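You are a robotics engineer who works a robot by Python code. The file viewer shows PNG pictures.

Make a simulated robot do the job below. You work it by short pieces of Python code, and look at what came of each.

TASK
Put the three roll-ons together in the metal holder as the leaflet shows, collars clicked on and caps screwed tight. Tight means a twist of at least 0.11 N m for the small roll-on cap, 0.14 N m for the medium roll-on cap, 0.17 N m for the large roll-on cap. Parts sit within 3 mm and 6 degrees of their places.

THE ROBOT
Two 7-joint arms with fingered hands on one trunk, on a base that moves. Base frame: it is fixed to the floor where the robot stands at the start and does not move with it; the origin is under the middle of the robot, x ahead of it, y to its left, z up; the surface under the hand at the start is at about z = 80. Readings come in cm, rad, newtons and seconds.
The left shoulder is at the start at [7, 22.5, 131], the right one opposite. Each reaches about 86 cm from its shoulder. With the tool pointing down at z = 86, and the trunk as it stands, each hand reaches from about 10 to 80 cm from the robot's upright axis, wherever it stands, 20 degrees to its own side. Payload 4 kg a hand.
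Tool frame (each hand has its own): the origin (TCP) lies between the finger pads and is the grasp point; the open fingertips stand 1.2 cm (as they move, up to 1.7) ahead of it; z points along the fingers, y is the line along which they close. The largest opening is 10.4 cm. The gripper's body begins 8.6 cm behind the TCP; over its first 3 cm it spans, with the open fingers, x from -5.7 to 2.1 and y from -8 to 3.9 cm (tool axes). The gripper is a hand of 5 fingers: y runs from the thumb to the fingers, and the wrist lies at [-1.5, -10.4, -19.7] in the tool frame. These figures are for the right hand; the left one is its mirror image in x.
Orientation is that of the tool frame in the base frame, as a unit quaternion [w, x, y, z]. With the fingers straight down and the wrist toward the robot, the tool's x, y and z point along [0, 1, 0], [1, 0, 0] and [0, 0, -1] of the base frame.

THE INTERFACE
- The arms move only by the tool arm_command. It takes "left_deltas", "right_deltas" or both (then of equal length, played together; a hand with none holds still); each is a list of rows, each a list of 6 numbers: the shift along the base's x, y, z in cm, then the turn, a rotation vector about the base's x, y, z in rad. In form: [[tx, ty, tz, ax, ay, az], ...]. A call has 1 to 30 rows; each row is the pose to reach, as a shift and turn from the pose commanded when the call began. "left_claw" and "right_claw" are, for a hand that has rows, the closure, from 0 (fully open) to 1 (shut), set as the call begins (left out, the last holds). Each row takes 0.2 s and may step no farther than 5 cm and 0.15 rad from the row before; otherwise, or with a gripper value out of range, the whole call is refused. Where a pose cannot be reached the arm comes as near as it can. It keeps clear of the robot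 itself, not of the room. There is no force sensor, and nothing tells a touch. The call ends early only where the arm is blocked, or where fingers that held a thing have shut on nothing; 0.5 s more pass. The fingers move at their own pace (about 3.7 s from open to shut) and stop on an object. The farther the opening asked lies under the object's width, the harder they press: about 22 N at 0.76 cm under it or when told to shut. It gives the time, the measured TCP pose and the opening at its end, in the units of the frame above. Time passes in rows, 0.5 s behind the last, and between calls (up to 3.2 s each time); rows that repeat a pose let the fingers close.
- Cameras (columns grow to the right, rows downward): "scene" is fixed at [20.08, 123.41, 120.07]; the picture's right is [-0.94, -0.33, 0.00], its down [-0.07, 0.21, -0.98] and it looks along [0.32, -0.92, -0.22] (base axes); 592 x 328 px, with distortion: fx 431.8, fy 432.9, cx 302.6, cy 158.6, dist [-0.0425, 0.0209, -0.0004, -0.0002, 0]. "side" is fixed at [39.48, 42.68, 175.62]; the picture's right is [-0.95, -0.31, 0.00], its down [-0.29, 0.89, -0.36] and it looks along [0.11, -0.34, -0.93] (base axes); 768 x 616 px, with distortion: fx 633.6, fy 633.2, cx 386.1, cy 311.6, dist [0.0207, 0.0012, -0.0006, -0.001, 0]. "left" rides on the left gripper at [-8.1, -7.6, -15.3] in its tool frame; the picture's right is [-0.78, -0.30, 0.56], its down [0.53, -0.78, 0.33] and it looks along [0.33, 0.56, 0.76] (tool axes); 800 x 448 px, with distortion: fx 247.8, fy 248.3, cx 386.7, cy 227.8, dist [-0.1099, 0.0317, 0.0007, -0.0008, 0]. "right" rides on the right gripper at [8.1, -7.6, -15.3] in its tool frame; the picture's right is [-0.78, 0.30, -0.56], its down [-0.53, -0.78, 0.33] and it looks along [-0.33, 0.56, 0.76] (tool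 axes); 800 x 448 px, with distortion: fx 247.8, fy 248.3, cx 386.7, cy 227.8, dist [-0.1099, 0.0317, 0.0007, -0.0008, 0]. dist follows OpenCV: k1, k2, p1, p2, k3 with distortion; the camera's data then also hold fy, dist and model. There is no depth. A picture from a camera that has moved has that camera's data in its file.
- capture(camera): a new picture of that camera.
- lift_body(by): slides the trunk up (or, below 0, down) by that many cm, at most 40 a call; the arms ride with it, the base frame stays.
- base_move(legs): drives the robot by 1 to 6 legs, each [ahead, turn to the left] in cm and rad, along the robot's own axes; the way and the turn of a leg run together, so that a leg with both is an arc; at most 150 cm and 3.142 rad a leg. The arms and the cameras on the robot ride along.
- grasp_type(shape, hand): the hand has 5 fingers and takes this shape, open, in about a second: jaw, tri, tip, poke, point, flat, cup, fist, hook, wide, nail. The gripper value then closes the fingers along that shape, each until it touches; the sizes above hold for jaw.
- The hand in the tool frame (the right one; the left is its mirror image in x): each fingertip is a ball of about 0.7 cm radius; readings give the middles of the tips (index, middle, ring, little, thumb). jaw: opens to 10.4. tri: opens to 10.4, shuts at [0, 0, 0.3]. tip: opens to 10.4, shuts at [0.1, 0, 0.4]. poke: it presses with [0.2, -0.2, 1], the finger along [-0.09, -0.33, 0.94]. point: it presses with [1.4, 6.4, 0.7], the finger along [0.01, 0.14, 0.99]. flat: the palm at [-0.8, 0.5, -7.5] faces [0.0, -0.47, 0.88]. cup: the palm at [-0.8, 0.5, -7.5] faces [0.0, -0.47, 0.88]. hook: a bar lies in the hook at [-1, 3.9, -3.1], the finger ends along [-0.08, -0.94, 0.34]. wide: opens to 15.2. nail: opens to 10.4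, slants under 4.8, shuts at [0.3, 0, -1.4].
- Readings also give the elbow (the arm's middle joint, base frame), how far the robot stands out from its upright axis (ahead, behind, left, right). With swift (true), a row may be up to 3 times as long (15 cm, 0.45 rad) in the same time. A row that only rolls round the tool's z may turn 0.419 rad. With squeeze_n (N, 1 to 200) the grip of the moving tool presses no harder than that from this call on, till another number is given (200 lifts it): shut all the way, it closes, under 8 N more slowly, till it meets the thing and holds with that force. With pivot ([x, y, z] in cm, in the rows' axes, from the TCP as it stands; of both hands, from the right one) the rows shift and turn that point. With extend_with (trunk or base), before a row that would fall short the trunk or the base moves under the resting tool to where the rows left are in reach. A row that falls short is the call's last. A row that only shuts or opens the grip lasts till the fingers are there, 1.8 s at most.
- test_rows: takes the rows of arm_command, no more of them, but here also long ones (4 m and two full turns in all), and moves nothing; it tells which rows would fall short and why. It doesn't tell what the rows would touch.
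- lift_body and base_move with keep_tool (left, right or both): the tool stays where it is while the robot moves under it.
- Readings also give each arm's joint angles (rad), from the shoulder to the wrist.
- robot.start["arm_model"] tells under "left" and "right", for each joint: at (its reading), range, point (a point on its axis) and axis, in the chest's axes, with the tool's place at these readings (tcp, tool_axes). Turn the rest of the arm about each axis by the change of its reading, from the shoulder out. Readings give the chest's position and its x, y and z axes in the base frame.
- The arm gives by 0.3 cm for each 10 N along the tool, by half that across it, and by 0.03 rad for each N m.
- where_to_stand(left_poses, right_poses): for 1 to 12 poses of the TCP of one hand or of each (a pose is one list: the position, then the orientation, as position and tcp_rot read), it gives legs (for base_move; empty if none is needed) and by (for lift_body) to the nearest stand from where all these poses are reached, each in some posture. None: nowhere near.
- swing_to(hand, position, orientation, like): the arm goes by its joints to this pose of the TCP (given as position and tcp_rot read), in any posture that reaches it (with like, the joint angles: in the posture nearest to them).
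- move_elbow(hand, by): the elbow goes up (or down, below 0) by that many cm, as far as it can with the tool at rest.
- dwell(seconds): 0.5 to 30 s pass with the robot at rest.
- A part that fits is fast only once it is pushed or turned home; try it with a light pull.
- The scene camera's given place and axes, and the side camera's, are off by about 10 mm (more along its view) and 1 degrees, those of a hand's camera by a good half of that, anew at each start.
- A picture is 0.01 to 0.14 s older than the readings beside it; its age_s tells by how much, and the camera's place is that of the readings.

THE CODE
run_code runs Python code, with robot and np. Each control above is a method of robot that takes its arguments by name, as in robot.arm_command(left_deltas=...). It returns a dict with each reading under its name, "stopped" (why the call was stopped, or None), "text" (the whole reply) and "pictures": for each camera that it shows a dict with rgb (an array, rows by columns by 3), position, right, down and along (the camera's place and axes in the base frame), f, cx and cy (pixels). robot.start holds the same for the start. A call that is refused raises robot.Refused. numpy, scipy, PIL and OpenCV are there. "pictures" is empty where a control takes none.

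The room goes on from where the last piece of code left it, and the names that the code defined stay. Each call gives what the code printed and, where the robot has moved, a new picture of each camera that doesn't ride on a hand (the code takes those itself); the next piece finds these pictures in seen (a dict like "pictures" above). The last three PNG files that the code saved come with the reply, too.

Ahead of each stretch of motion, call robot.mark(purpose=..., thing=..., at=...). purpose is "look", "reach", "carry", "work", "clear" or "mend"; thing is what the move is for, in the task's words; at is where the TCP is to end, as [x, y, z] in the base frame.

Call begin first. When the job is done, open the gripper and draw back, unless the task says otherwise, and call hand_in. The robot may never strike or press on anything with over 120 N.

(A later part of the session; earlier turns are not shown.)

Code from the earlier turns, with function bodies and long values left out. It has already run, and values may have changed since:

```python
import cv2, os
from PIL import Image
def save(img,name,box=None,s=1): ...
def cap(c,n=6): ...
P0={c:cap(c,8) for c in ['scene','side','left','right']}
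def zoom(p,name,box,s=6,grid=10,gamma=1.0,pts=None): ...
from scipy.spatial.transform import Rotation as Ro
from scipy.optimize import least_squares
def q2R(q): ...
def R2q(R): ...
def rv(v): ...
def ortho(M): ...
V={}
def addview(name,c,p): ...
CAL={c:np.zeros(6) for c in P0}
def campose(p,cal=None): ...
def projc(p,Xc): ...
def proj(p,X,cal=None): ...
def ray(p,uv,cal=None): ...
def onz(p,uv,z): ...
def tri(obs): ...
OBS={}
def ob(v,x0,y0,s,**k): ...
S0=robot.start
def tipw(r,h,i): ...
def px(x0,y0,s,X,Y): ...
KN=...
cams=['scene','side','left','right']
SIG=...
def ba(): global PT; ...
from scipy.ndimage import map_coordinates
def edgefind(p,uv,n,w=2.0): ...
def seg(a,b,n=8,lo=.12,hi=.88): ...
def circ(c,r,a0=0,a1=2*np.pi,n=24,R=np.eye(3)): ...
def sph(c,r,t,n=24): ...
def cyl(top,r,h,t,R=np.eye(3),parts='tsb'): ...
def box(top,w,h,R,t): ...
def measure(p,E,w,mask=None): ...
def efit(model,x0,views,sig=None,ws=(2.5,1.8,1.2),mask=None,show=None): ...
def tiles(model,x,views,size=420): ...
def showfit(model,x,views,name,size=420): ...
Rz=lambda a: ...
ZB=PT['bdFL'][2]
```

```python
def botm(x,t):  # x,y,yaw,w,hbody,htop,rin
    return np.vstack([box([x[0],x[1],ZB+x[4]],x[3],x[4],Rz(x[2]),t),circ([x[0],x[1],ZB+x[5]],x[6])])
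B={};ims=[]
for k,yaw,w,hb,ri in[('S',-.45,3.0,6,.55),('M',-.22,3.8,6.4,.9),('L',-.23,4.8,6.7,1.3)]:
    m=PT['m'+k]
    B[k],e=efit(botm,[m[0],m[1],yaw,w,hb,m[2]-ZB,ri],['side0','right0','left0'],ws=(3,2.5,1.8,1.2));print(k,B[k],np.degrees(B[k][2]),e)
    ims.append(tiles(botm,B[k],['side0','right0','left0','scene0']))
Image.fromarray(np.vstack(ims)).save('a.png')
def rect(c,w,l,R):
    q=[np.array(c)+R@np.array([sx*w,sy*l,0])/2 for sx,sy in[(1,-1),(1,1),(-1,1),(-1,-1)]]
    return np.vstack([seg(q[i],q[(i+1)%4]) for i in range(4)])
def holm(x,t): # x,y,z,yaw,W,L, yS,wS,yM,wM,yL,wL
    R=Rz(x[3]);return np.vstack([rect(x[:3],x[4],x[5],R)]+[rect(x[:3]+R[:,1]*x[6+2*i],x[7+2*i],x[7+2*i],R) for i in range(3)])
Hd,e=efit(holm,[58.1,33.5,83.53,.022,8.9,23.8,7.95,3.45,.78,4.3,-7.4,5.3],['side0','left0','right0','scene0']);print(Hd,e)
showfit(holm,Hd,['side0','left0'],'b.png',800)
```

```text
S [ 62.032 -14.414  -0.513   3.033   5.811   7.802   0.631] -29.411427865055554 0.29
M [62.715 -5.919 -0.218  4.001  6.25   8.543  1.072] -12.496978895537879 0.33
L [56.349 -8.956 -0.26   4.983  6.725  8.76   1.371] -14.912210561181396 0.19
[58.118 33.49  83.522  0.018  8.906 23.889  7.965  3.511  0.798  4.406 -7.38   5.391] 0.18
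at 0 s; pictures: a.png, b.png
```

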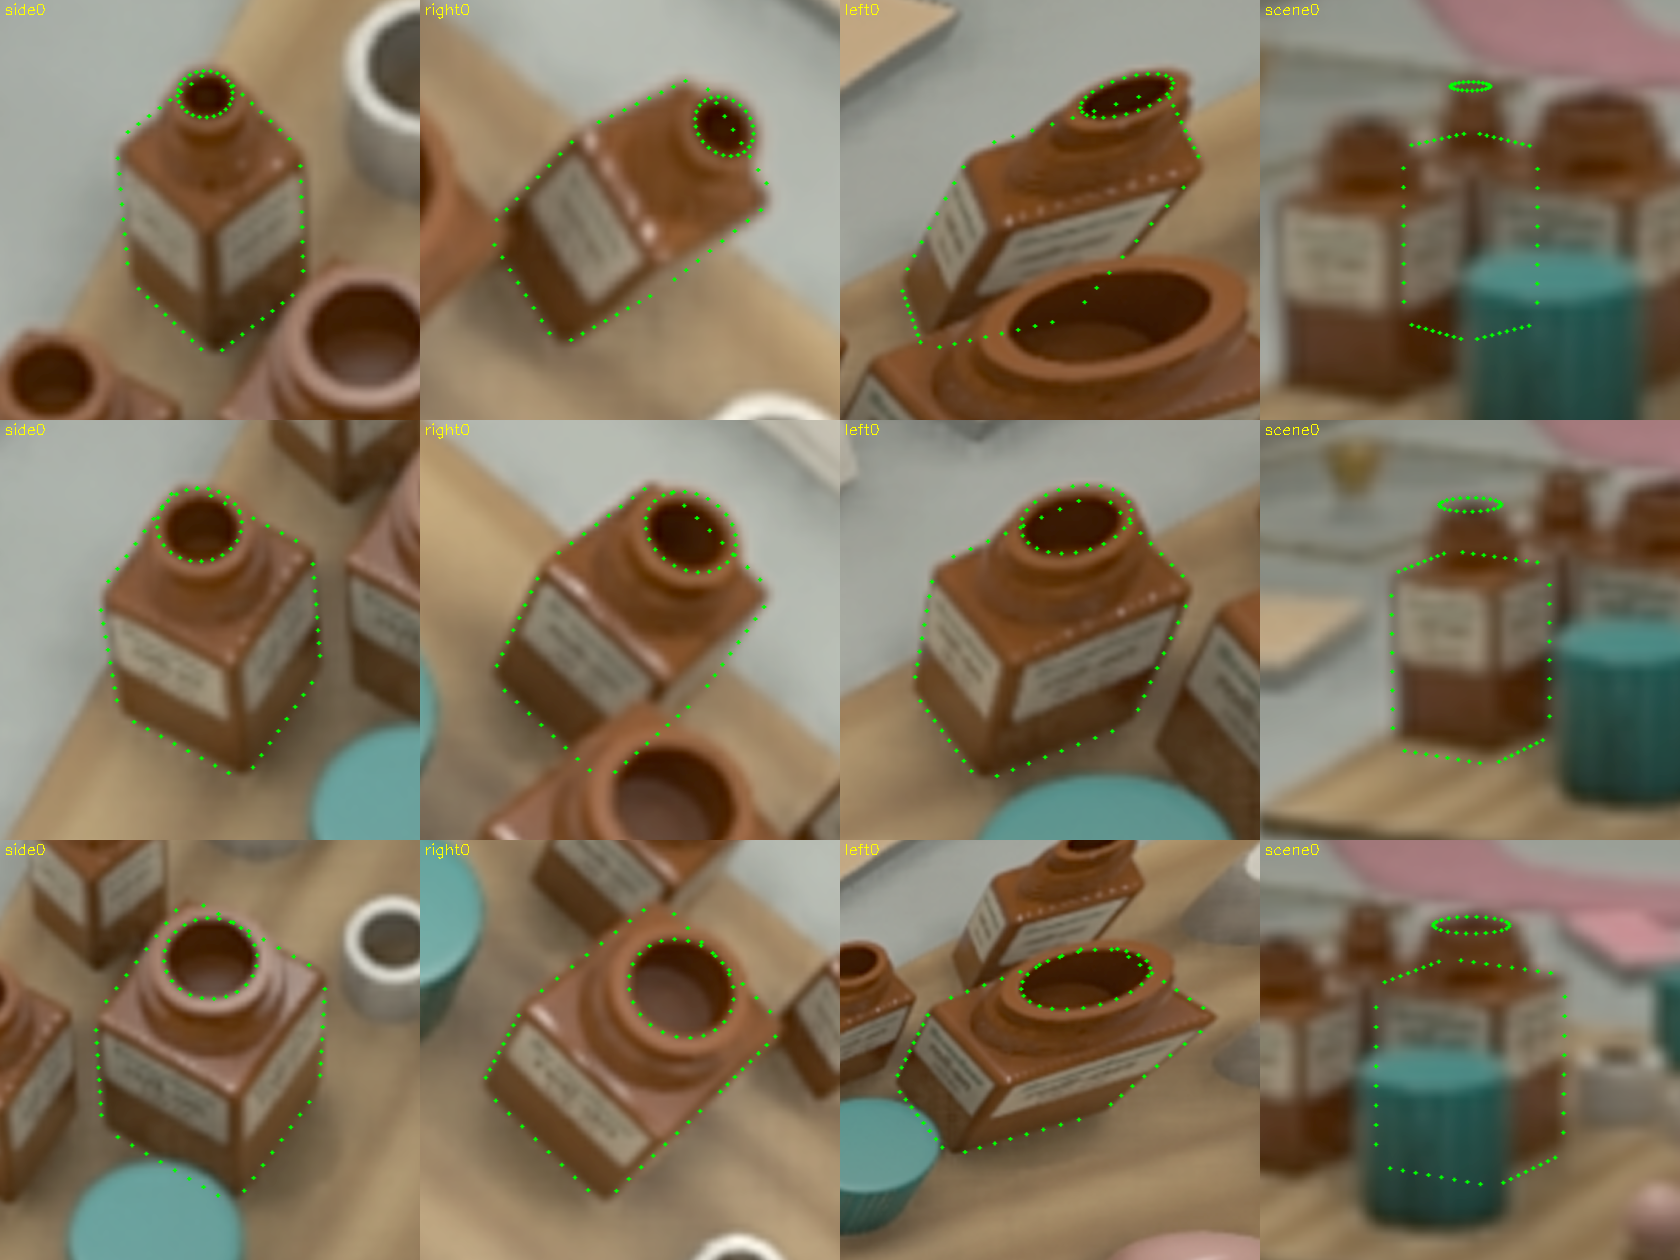

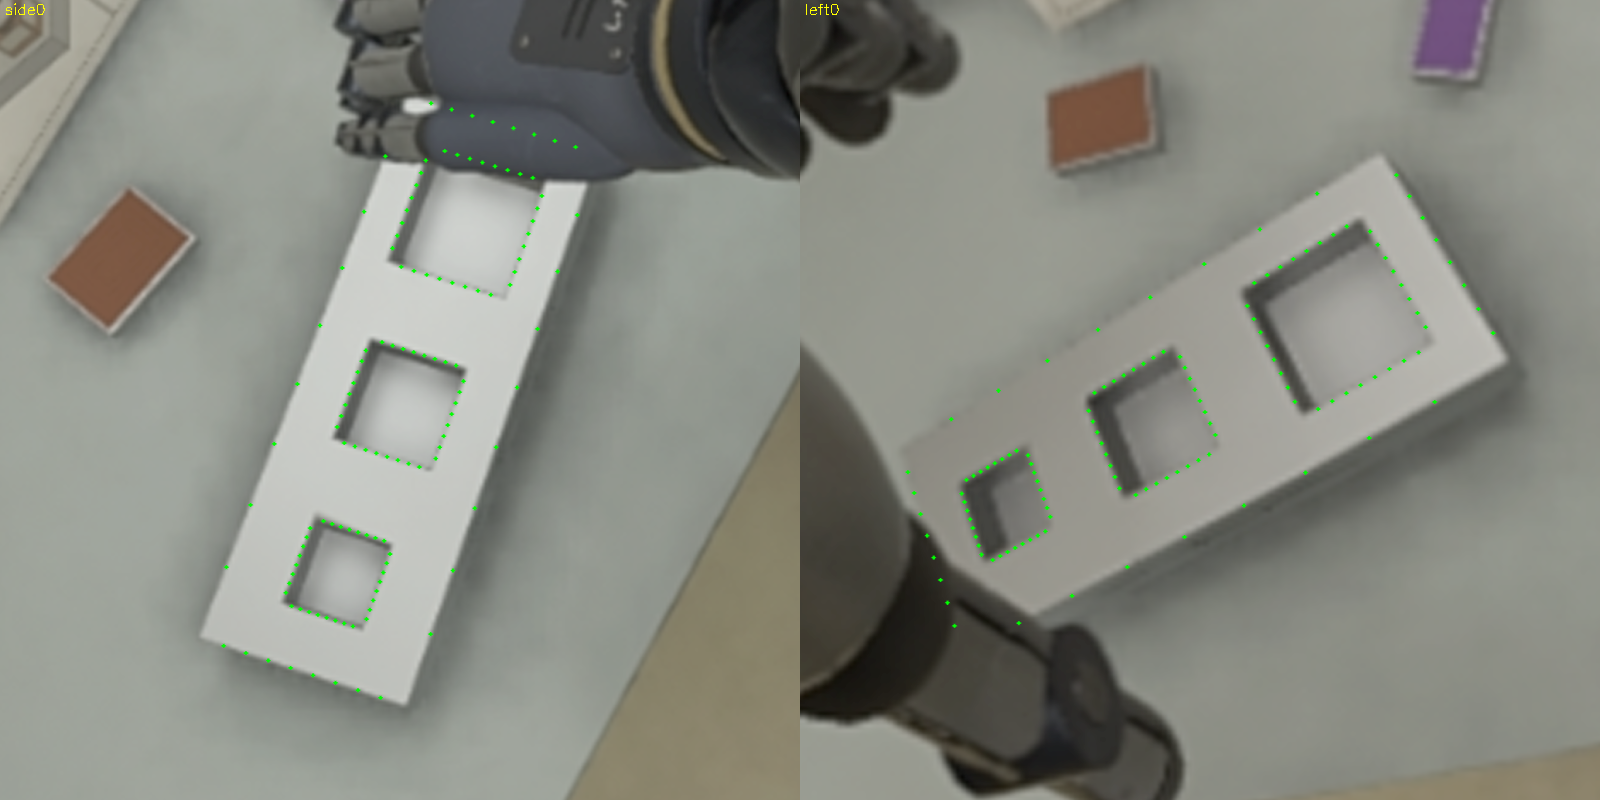

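```python
def balm(x,t): return sph(x[:3],x[3],t)
def capm(x,t): return cyl([x[0],x[1],ZB+x[2]],x[3],x[2],t)
def colm(x,t): return np.vstack([cyl([x[0],x[1],ZB+x[2]],x[3],x[2],t),circ([x[0],x[1],ZB+x[2]],x[4])])
BA={};CA={};CO={};ims=[]
for k,rb,rc,ro,ri in[('S',1,1.55,1.25,.7),('M',1.4,2.05,1.65,1.1),('L',1.9,2.55,2.15,1.6)]:
    BA[k],e=efit(balm,[*PT['ba'+k],rb],['right0','scene0']+(['side0'] if k=='S' else ['left0']));print('ball',k,BA[k],e)
    m=PT['ca'+k];CA[k],e=efit(capm,[m[0],m[1],m[2]-ZB,rc],['right0','side0','scene0']);print('cap',k,CA[k],e)
    m=PT['co'+k];CO[k],e=efit(colm,[m[0],m[1],m[2]-ZB,ro,ri],['right0','side0'],ws=(1.5,1.2));print('col',k,CO[k],e)
    ims.append(np.hstack([tiles(balm,BA[k],['right0'],330),tiles(capm,CA[k],['right0','side0'],330),tiles(colm,CO[k],['right0','side0'],330)]))
Image.fromarray(np.vstack(ims)).save('a.png')
def zof(v,uv,xy):
    t,d=ray(V[v],uv);s=np.dot(np.array(xy[:2])-t[:2],d[:2])/np.dot(d[:2],d[:2]);return t+s*d
print(zof('right0',px(0,0,6,290,343),PT['pLFL']),zof('right0',px(0,0,6,440,790),PT['hNR']),zof('right0',px(0,0,6,815,600),PT['hFR']))
for n,a in dict(pLFL=(693,767),pMFL=(445,933),pSFL=(246,1070)).items(): print(zof('left0',px(360,170,8,*a),PT[n]))
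PK={k:Hd[:3]+Rz(Hd[3])[:,1]*Hd[6+2*i] for i,k in enumerate('SML')};print(PK)
# leaflet rectified
def rectify(v,W=1600,H=1130):
    o=PT['lTL'];a=PT['lTR']-o;b=PT['lBL']-o
    u,w=np.meshgrid(np.linspace(0,1,W),np.linspace(0,1,H));uv=proj(V[v],o+u[...,None]*a+w[...,None]*b).astype(np.float32)
    return cv2.remap(V[v]['rgb'],uv[...,0],uv[...,1],cv2.INTER_CUBIC)
Image.fromarray(rectify('side0')).save('b.png')
RD=np.array([[0,1,0],[1,0,0],[0,0,-1.]])
def Rt(yaw): return Rz(yaw)@RD
for h in['left','right']:
  for nm,p,yaw in[('bS',[62,-14.4,85],-.51),('bL',[56.3,-9,85],-.26),('capS',[51.3,-23.6,83],-.5),('capM',[43.9,-22.7,83],-.5),('pS',[58,41.4,86],0),('pL',[58.2,26,86],0)]:
    r=robot.test_rows(**{h+'_deltas':[[*(np.array(p)-S0[h+'_position']),0,0,yaw]]});print(h,nm,r['text'])
```

```text
ball S [ 44.815 -14.216  81.211   0.919] 0.27
cap S [ 51.366 -23.668   3.809   1.592] 0.25
col S [ 48.718 -12.734   2.033   1.091   0.677] 0.08
ball M [46.758  2.111 82.325  1.237] 0.18
cap M [ 43.895 -22.85    4.467   2.059] 0.23
col M [ 52.299 -15.124   2.561   1.542   1.091] 0.08
ball L [45.826 -5.833 82.793  1.751] 0.18
cap L [55.555 -1.366  5.413  2.525] 0.21
col L [ 58.375 -20.05    3.069   2.044   1.547] 0.07
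[60.829 28.828 81.113] [53.862 21.54  79.91 ] [62.879 21.63  79.997]
[60.871 28.791 81.041]
[60.258 36.431 81.144]
[59.649 43.21  81.051]
{'S': array([57.973, 41.454, 83.522]), 'M': array([58.103, 34.288, 83.522]), 'L': array([58.252, 26.111, 83.522])}
left bS every row is in reach
left fingertips at the last pose, as now bent (base frame): [[66.8, -17.7, 84.8], [67.7, -16.2, 84.7], [68.6, -14.8, 85.1], [69.1, -13.3, 87.0], [56.9, -11.4, 84.9]]
left bL every row is in reach
left fingertips at the last pose, as now bent (base frame): [[61.8, -11.0, 84.8], [62.3, -9.4, 84.7], [62.9, -7.7, 85.1], [63.0, -6.2, 87.0], [50.6, -7.4, 84.9]]
left capS left hand would fall short: row 1 (row 1: the arm would meet the robot's body; short by 7.9 cm and 0.07 rad; the last pose is in reach with the trunk moved by -30.0 cm; with extend_with the robot looks for a place from which the rows are in reach)
left fingertips at the last pose, as now bent (base frame): [[56.1, -26.8, 82.8], [57.0, -25.4, 82.7], [57.9, -23.9, 83.1], [58.4, -22.5, 85.0], [46.2, -20.7, 82.9]]
left capM every row is in reach
left fingertips at the last pose, as now bent (base frame): [[48.7, -25.9, 82.8], [49.6, -24.5, 82.7], [50.5, -23.0, 83.1], [51.0, -21.6, 85.0], [38.8, -19.8, 82.9]]
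left pS every row is in reach
left fingertips at the last pose, as now bent (base frame): [[63.8, 40.9, 85.8], [63.9, 42.6, 85.7], [64.0, 44.3, 86.1], [63.7, 45.8, 88.0], [52.1, 41.5, 85.9]]
left pL every row is in reach
left fingertips at the last pose, as now bent (base frame): [[64.0, 25.5, 85.8], [64.1, 27.2, 85.7], [64.2, 28.9, 86.1], [63.9, 30.4, 88.0], [52.3, 26.1, 85.9]]
right bS every row is in reach
right fingertips at the last pose, as now bent (base frame): [[67.4, -16.7, 84.7], [66.7, -18.2, 84.6], [65.9, -19.7, 85.0], [64.9, -20.9, 86.9], [56.9, -11.5, 84.8]]
right bL every row is in reach
right fingertips at the last pose, as now bent (base frame): [[62.1, -9.9, 84.7], [61.8, -11.6, 84.6], [61.4, -13.2, 85.0], [60.8, -14.6, 86.9], [50.7, -7.5, 84.8]]
right capS every row is in reach
right fingertips at the last pose, as now bent (base frame): [[56.8, -25.9, 82.7], [56.0, -27.4, 82.6], [55.2, -28.9, 83.0], [54.3, -30.1, 84.9], [46.2, -20.8, 82.8]]
right capM every row is in reach
right fingertips at the last pose, as now bent (base frame): [[49.4, -25.0, 82.7], [48.6, -26.5, 82.6], [47.8, -28.0, 83.0], [46.9, -29.2, 84.9], [38.8, -19.9, 82.8]]
right pS right hand would fall short: row 1 (row 1: the arm would meet the robot's body; short by 23.5 cm and 0.0 rad; no clear posture reaches the last pose from here; with extend_with the robot looks for a place from which the rows are in reach)
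right fingertips at the last pose, as now bent (base frame): [[63.9, 42.0, 85.7], [64.0, 40.3, 85.6], [64.0, 38.6, 86.0], [63.8, 37.1, 87.9], [52.2, 41.4, 85.8]]
right pL right hand would fall short: row 1 (row 1: the arm would meet the robot's body; short by 9.3 cm and 0.0 rad; no clear posture reaches the last pose from here; with extend_with the robot looks for a place from which the rows are in reach)
right fingertips at the last pose, as now bent (base frame): [[64.1, 26.6, 85.7], [64.2, 24.9, 85.6], [64.2, 23.2, 86.0], [64.0, 21.7, 87.9], [52.4, 26.0, 85.8]]
at 0 s; pictures: scene, side, a.png, b.png
```

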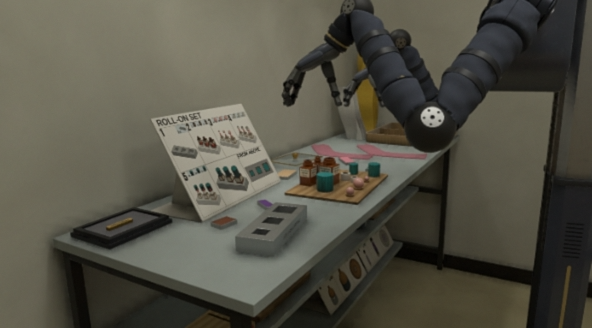

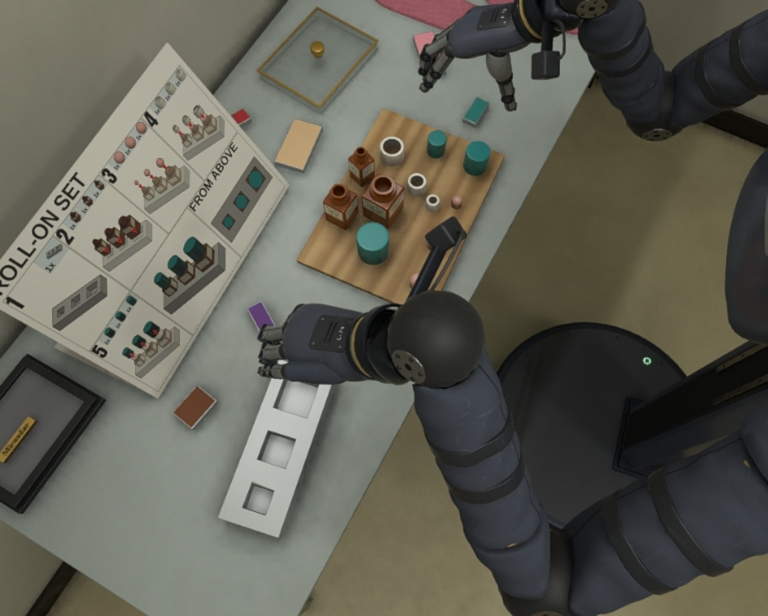

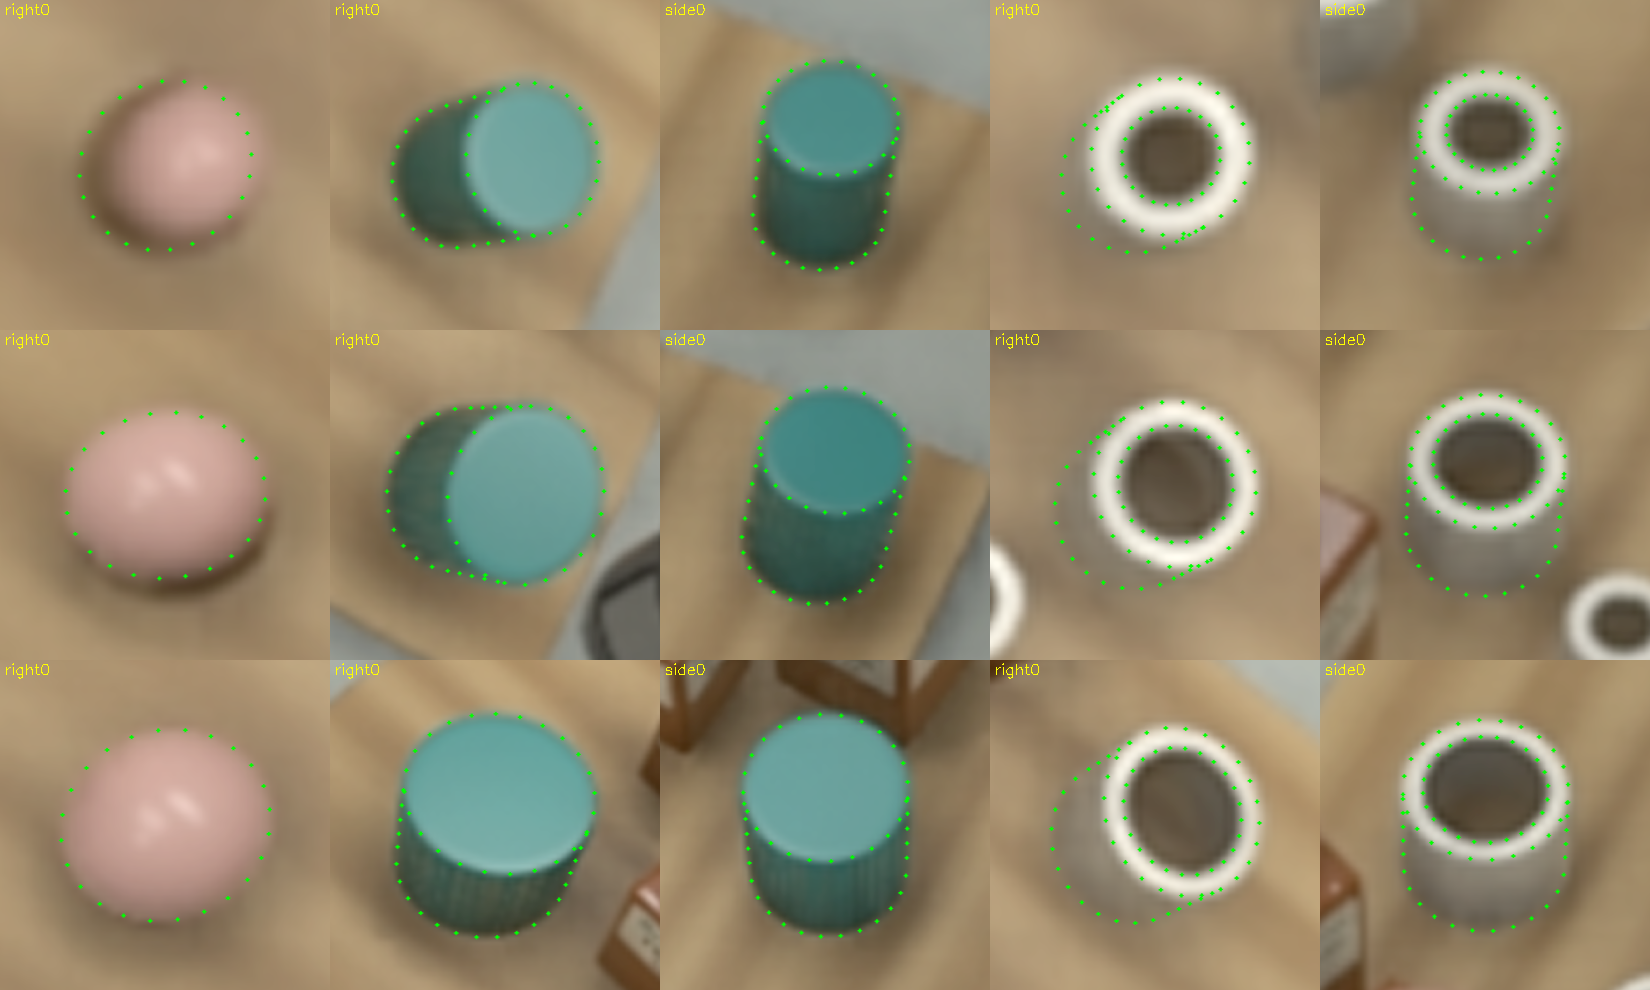

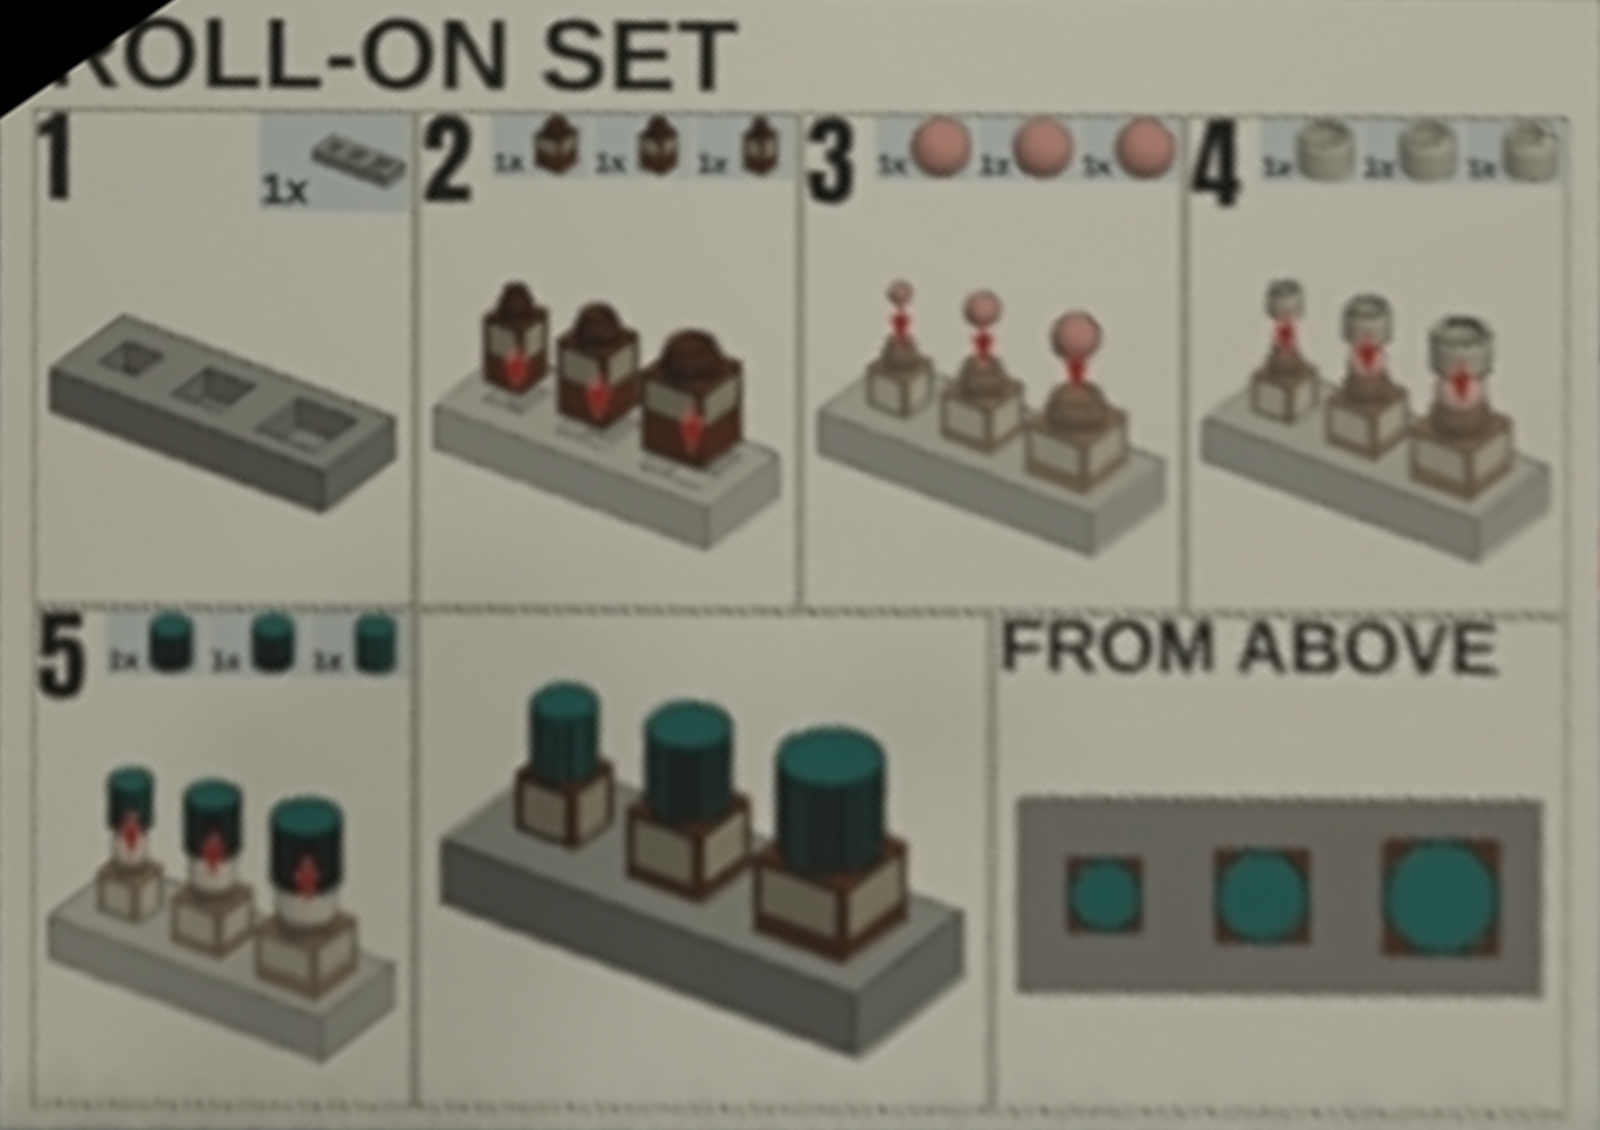

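```python
print(onz(V['scene0'],(357,140),80),onz(V['scene0'],(370,142),80),onz(V['scene0'],(330,153),80))
CMD={h:[np.array(S0[h+'_position'],float),RD.copy()] for h in('left','right')}
CMD['left'][0]=np.array([50.52,25.71,111.07]);LAST=S0;LOG=[]
from scipy.ndimage import gaussian_filter1d
from scipy.spatial.transform import Slerp
def plan(h,wps,v=3.5,w=.11,blend=2.0,n=None,start=None):
    p0,R0=start or CMD[h];ps=[p0]+[np.array(a[0],float) for a in wps];Rs=[R0]+[a[1] if np.ndim(a[1])==2 else Rt(a[1]) for a in wps]
    d=[max(np.linalg.norm(ps[i+1]-ps[i])/(wps[i][2] if len(wps[i])>2 else v),Ro.from_matrix(Rs[i+1]@Rs[i].T).magnitude()/w,1e-3) for i in range(len(wps))]
    T=np.r_[0,np.cumsum(d)];dt=.02;pad=blend*.75
    tt=np.arange(-pad,T[-1]+pad+dt,dt);tc=np.clip(tt,0,T[-1])
    rot=[np.zeros(3)]
    for i in range(len(wps)): rot.append(Ro.from_matrix(Rs[i+1]@R0.T).as_rotvec())
    Y=np.hstack([np.array(ps)-p0,np.array(rot)]);Y1=np.stack([np.interp(tc,T,Y[:,j]) for j in range(6)],1)
    k=np.hanning(2*int(pad/dt)+1);k/=k.sum();m=len(k)//2
    Y2=np.stack([np.convolve(np.pad(Y1[:,j],m,mode='edge'),k,'valid') for j in range(6)],1)
    n=n or max(1,int(np.ceil(T[-1]+pad*1.0)))
    ts=np.linspace(-pad*.6,T[-1]+pad*.6,n+1)[1:];rows=np.stack([np.interp(ts,tt,Y2[:,j]) for j in range(6)],1);rows[-1]=Y[-1]
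    return rows
def yawof(R): return np.arctan2(R[1,1],R[0,1])
def report(r,h='left'):
    R=q2R(r[h+'_tcp_rot']);print('t',r['time'],'stop',r['stopped'],'pos',r[h+'_position'],'err',np.array(r[h+'_position'])-CMD[h][0],'rerr',Ro.from_matrix(R@CMD[h][1].T).as_rotvec().round(4),'gap',r[h+'_finger_gap'])
def send(rows=None,rrows=None,claw=None,quiet=False,**kw):
    global LAST
    a=dict(kw)
    if rows is not None:a['left_deltas']=np.asarray(rows,float).tolist()
    if rrows is not None:a['right_deltas']=np.asarray(rrows,float).tolist()
    if claw is not None:a['left_claw']=float(claw)
    r=robot.arm_command(**a)
    for h,rr in(('left',rows),('right',rrows)):
        if rr is not None: CMD[h]=[CMD[h][0]+np.array(rr[-1][:3]),rv(rr[-1][3:])@CMD[h][1]]
    LAST=r;LOG.append((CMD['left'][0].copy(),CMD['left'][1].copy(),{k:v for k,v in r.items() if k!='pictures'}))
    if not quiet: report(r)
    if r['stopped']: print(r['text']); raise RuntimeError('stopped: '+str(r['stopped']))
    return r
def go(wps,claw=None,sq=None,**k):
    rows=plan('left',wps,**k);t=robot.test_rows(left_deltas=rows.tolist())['text']
    if 'every row is in reach' not in t: raise RuntimeError(t)
    return send(rows,claw=claw,**({'squeeze_n':sq} if sq else {}))
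cl=lambda gap: 1-gap/10.4
yM=B['M'][2];gM=np.array([B['M'][0],B['M'][1],0])-Rt(yM)[:,0]*.2
rl=plan('left',[(gM+[0,0,95],yM)],n=14);rr=plan('right',[([45,-49,104],.9)],n=14)
print(rl,rr);print(robot.test_rows(left_deltas=rl.tolist(),right_deltas=rr.tolist())['text'])
for p in [PK['S']+[0,0,7],PK['L']+[0,0,8]]:
  for sg in(1,-1):
    d=p-CMD['left'][0];rows=[[*d,0,0,sg*a] for a in np.arange(0,3,.15)]
    print(sg,robot.test_rows(left_deltas=rows)['text'][:330])
```

```text
[ 64.59  -93.894  80.   ] [ 57.155 -90.249  80.   ] [ 69.504 -58.912  80.   ]
[[  0.25   -0.655  -0.331   0.      0.     -0.004]
 [  1.019  -2.668  -1.347   0.      0.     -0.018]
 [  2.023  -5.299  -2.676   0.      0.     -0.036]
 [  3.036  -7.952  -4.015   0.      0.     -0.055]
 [  4.05  -10.605  -5.355   0.      0.     -0.073]
 [  5.063 -13.259  -6.695   0.      0.     -0.091]
 [  6.076 -15.912  -8.035   0.      0.     -0.109]
 [  7.089 -18.565  -9.375   0.      0.     -0.127]
 [  8.102 -21.219 -10.715   0.      0.     -0.145]
 [  9.116 -23.872 -12.055   0.      0.     -0.164]
 [ 10.129 -26.525 -13.394   0.      0.     -0.182]
 [ 11.133 -29.156 -14.723   0.      0.     -0.2  ]
 [ 11.902 -31.168 -15.739   0.      0.     -0.214]
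 [ 12.152 -31.824 -16.07    0.      0.     -0.218]] [[ -0.03   -0.63   -0.05    0.      0.      0.017]
 [ -0.122  -2.581  -0.205   0.      0.      0.07 ]
 [ -0.252  -5.333  -0.423   0.      0.      0.144]
 [ -0.385  -8.156  -0.648   0.      0.      0.221]
 [ -0.518 -10.979  -0.872   0.      0.      0.297]
 [ -0.652 -13.802  -1.096   0.      0.      0.374]
 [ -0.785 -16.625  -1.32    0.      0.      0.45 ]
 [ -0.918 -19.448  -1.544   0.      0.      0.526]
 [ -1.052 -22.271  -1.768   0.      0.      0.603]
 [ -1.185 -25.094  -1.992   0.      0.      0.679]
 [ -1.318 -27.917  -2.217   0.      0.      0.756]
 [ -1.448 -30.669  -2.435   0.      0.      0.83 ]
 [ -1.54  -32.62   -2.59    0.      0.      0.883]
 [ -1.57  -33.25   -2.64    0.      0.      0.9  ]]
every row is in reach
left fingertips at the last pose, as now bent (base frame): [[68.2, -7.9, 94.8], [68.7, -6.2, 94.7], [69.2, -4.6, 95.1], [69.2, -3.1, 97.0], [56.9, -4.8, 94.9]]
right fingertips at the last pose, as now bent (base frame): [[48.2, -44.1, 103.7], [49.6, -45.1, 103.6], [50.9, -46.1, 104.0], [52.0, -47.2, 105.9], [41.4, -53.6, 103.8]]
1 left hand would fall short: row 19, 20 (row 19: joint 4 at its end (1 is at the shoulder); short by 0.2 cm and 0.052 rad; the last pose is in reach with the trunk moved by -5.0 cm; with extend_with the robot looks for a place from which the rows are in reach)
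left fingertips at the last pose, as now bent (base frame): [[52.6, 43
-1 left hand would fall short: row 13, 14, 15, 16, 17, 18, 19, 20 (row 13: joint 4 at its end (1 is at the shoulder); short by 0.2 cm and 0.157 rad; no clear posture reaches the last pose from here; it does with the base 10.0 cm ahead and 0.0 to the left; it does with the tool turned by [0.157, -0.506, 0.0] rad about the base axes;
1 every row is in reach
left fingertips at the last pose, as now bent (base frame): [[52.9, 28.4, 91.3], [52.3, 26.8, 91.2], [51.7, 25.2, 91.6], [51.6, 23.7, 93.5], [63.9, 24.5, 91.4]]
-1 left hand would fall short: row 19, 20 (row 19: the arm is stretched; short by 0.3 cm and 0.14 rad; the last pose is in reach with the trunk moved by -5.0 cm; with extend_with the robot looks for a place from which the rows are in reach)
left fingertips at the last pose, as now bent (base frame): [[52.6, 25.1, 91.3], [52.9, 23.4
at 0 s; pictures: scene, side
```

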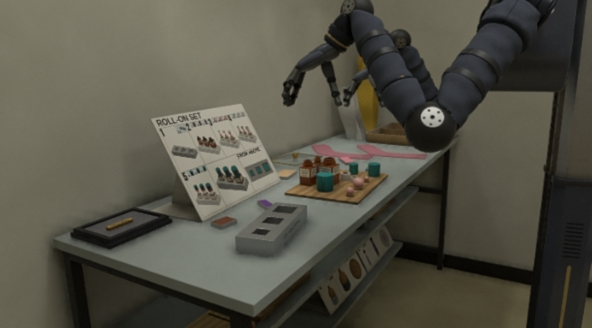

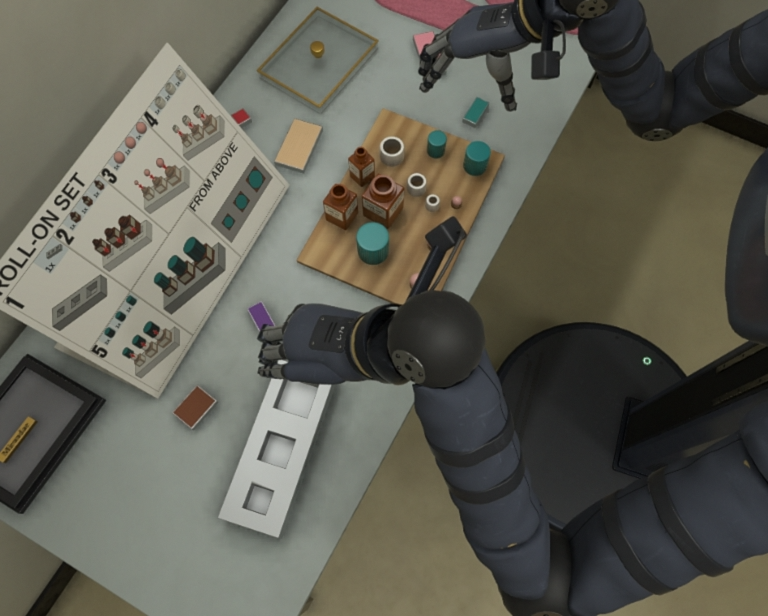

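```python
robot.mark(purpose='reach',thing='medium roll-on bottle',at=[float(gM[0]),float(gM[1]),85.8])
r=robot.grasp_type(shape='tri',hand='left');print(r['left_fingertips'],r['left_position'])
r=send(rl,rr,claw=cl(6.2));print(r['text'])
NV=[0]
def look(cs=('left','side','scene'),n=5):
    NV[0]+=1;o=[]
    for c in cs:
        p=addview(c+str(NV[0]),c,cap(c,n));p['r']=LAST;p['cmd']=[a.copy() for a in CMD['left']];o.append(c+str(NV[0]))
    print(o);return o
look(('left','side','scene','right'))
save(V['left1']['rgb'],'a.png',None,2);save(V['right1']['rgb'],'b.png',None,2)
```

```text
[[-0.77, 5.86, 0.27], [0.95, 5.83, 0.49], [2.47, -0.73, -5.01], [3.63, -0.85, -5.55], [-0.07, -5.9, 0.19]] [50.5, 25.68, 111.05]
t 4.2 stop None pos [62.74, -6.01, 95.12] err [0.068 0.104 0.12 ] rerr [-0.004  0.002  0.001] gap 6.16
time: 4.2
left_position: [62.74, -6.01, 95.12]
left_tcp_rot: [0.001, 0.779, 0.626, -0.002]
left_finger_gap: 6.16
left_shape: tri
left_fingertips: [[-0.89, 3.79, 0.43], [0.84, 3.94, 0.41], [2.48, -0.7, -5.49], [3.59, -0.83, -6.19], [0.03, -3.95, 0.3]]
left_joint angles: [0.826, -0.023, -0.895, 1.229, 0.229, -1.271, 0.665]
left_elbow: [32.03, 20.58, 109.43]
right_position: [45.06, -49.0, 104.02]
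right_tcp_rot: [0.0, 0.327, 0.945, 0.0]
right_finger_gap: 10.36
right_shape: jaw
right_fingertips: [[0.54, 5.81, 0.33], [-1.1, 5.94, 0.42], [-2.77, 5.85, -0.07], [-4.28, 5.73, -1.91], [0.01, -5.86, 0.2]]
right_joint angles: [0.208, 0.867, 0.384, 1.531, 1.367, -1.738, -1.016]
right_elbow: [13.23, -47.99, 111.02]
left joints allow a turn about the tool's z of: [1.396, -0.698]
right joints allow a turn about the tool's z of: [5.061, -2.269]
trunk travel left (down, up): [-80.5, 13.5]
robot x, y, heading: [0.66, 0.02, -0.001]
stands out: [69.9, 27.0, 30.8, 63.8]
chest position: [0.0, -0.05, 130.99]
chest axes: [[1.0, 0.0, -0.0001], [0.0, 1.0, 0.0], [0.0001, 0.0, 1.0]]
['left1', 'side1', 'scene1', 'right1']
at 4 s; pictures: scene, side, a.png, b.png
```

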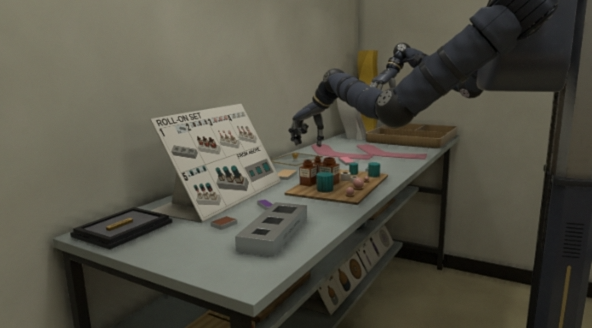

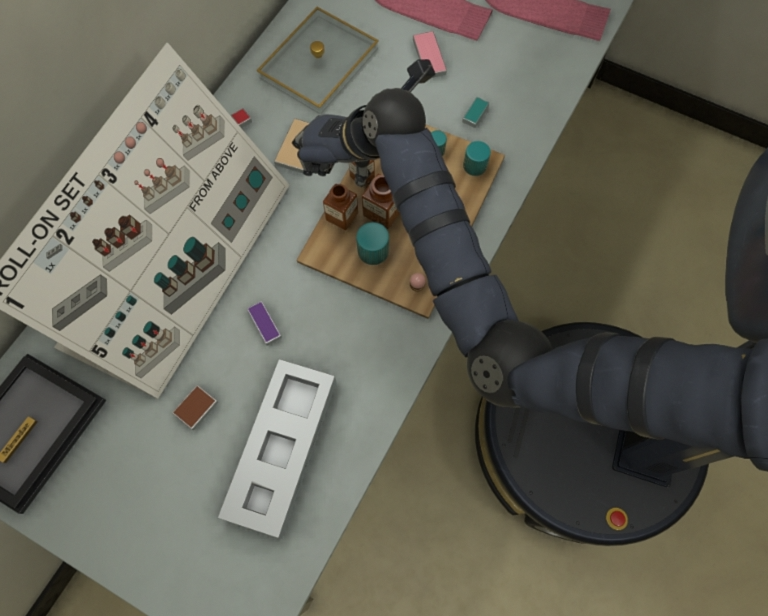

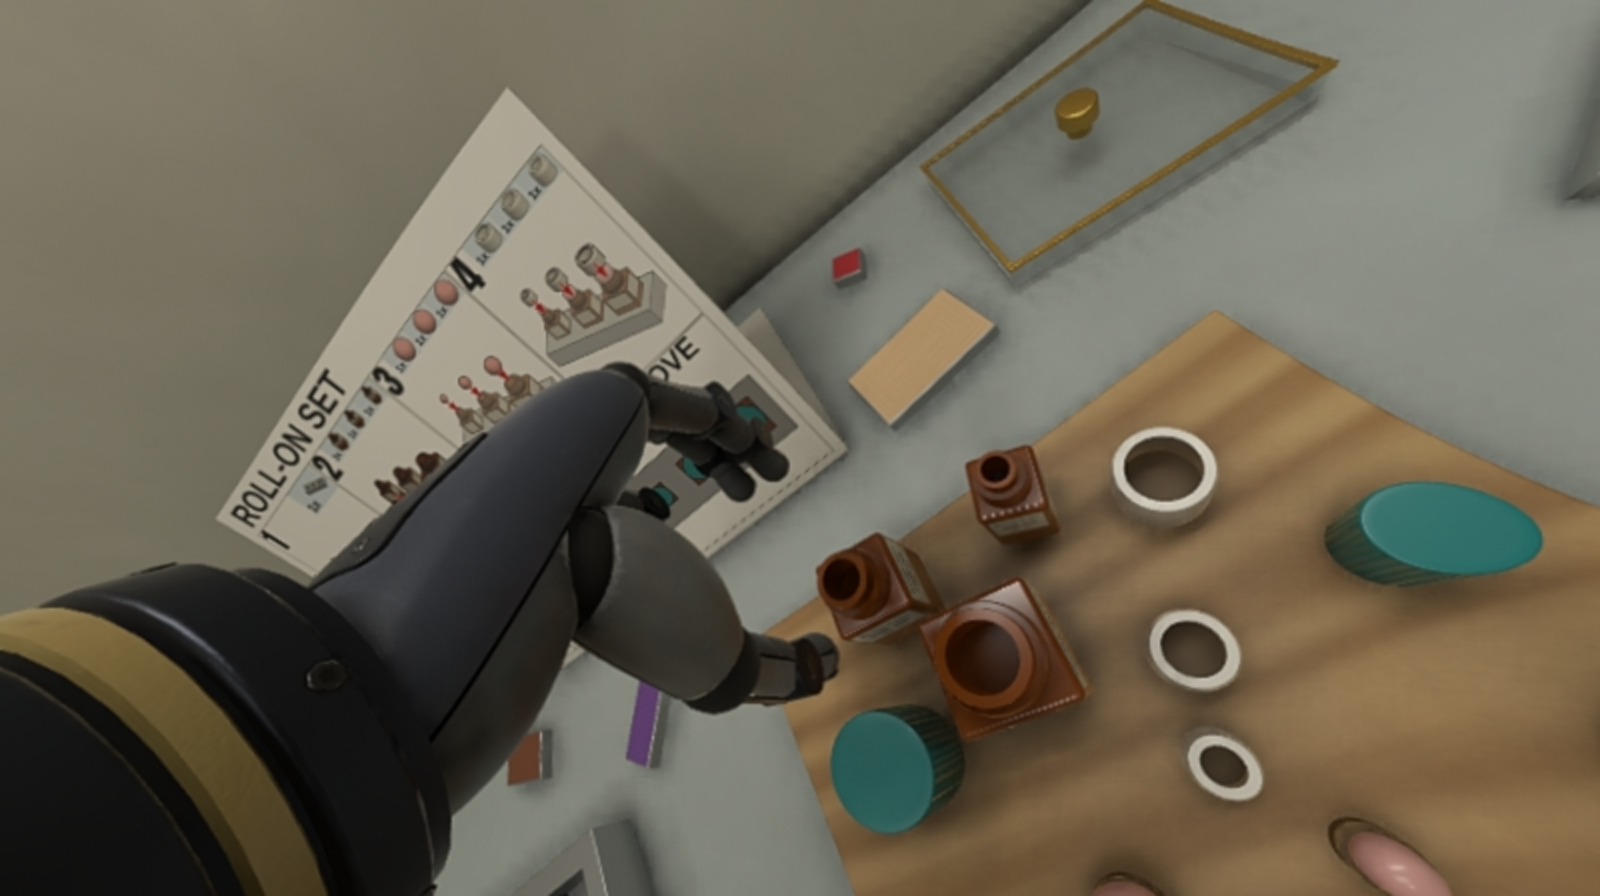

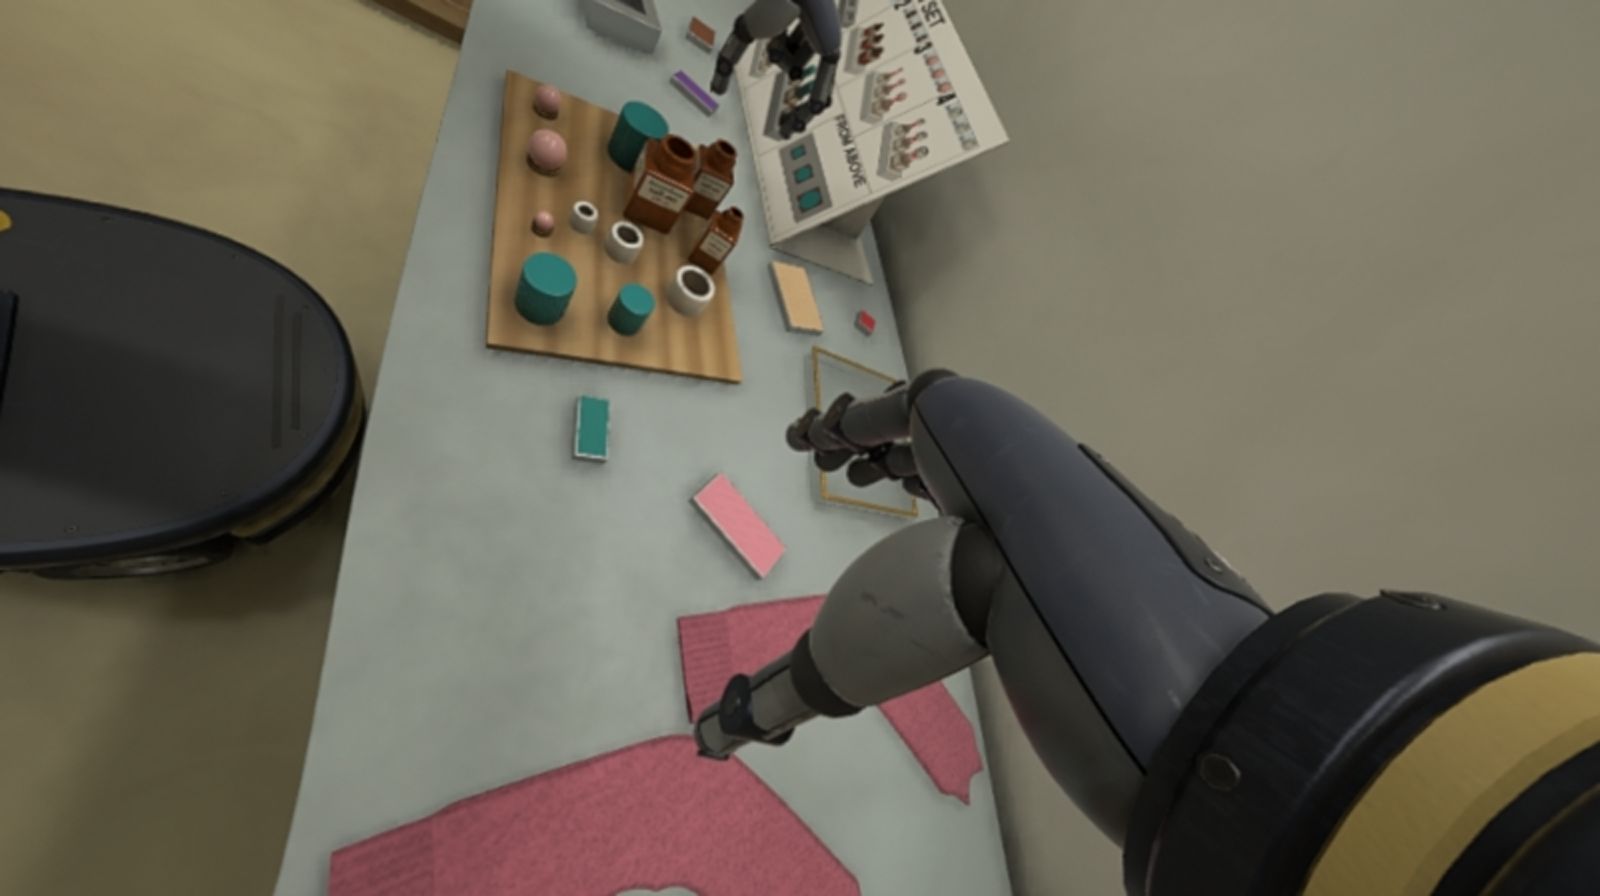

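```python
allpts=lambda v:[proj(V[v],PT[n]) for n in PT]
zoom(V['left1'],'a.png',(400,135,680,425),5,gamma=.7,pts=allpts('left1'))
zoom(V['right1'],'b.png',(230,0,450,200),7,gamma=.7,pts=allpts('right1')+[proj(V['right1'],tipw(LAST,'left',i)) for i in range(5)])
zoom(V['scene1'],'c.png',(270,100,380,200),10,gamma=.6,pts=[proj(V['scene1'],tipw(LAST,'left',i)) for i in range(5)])
```

```text
at 4 s; pictures: a.png, b.png, c.png
```

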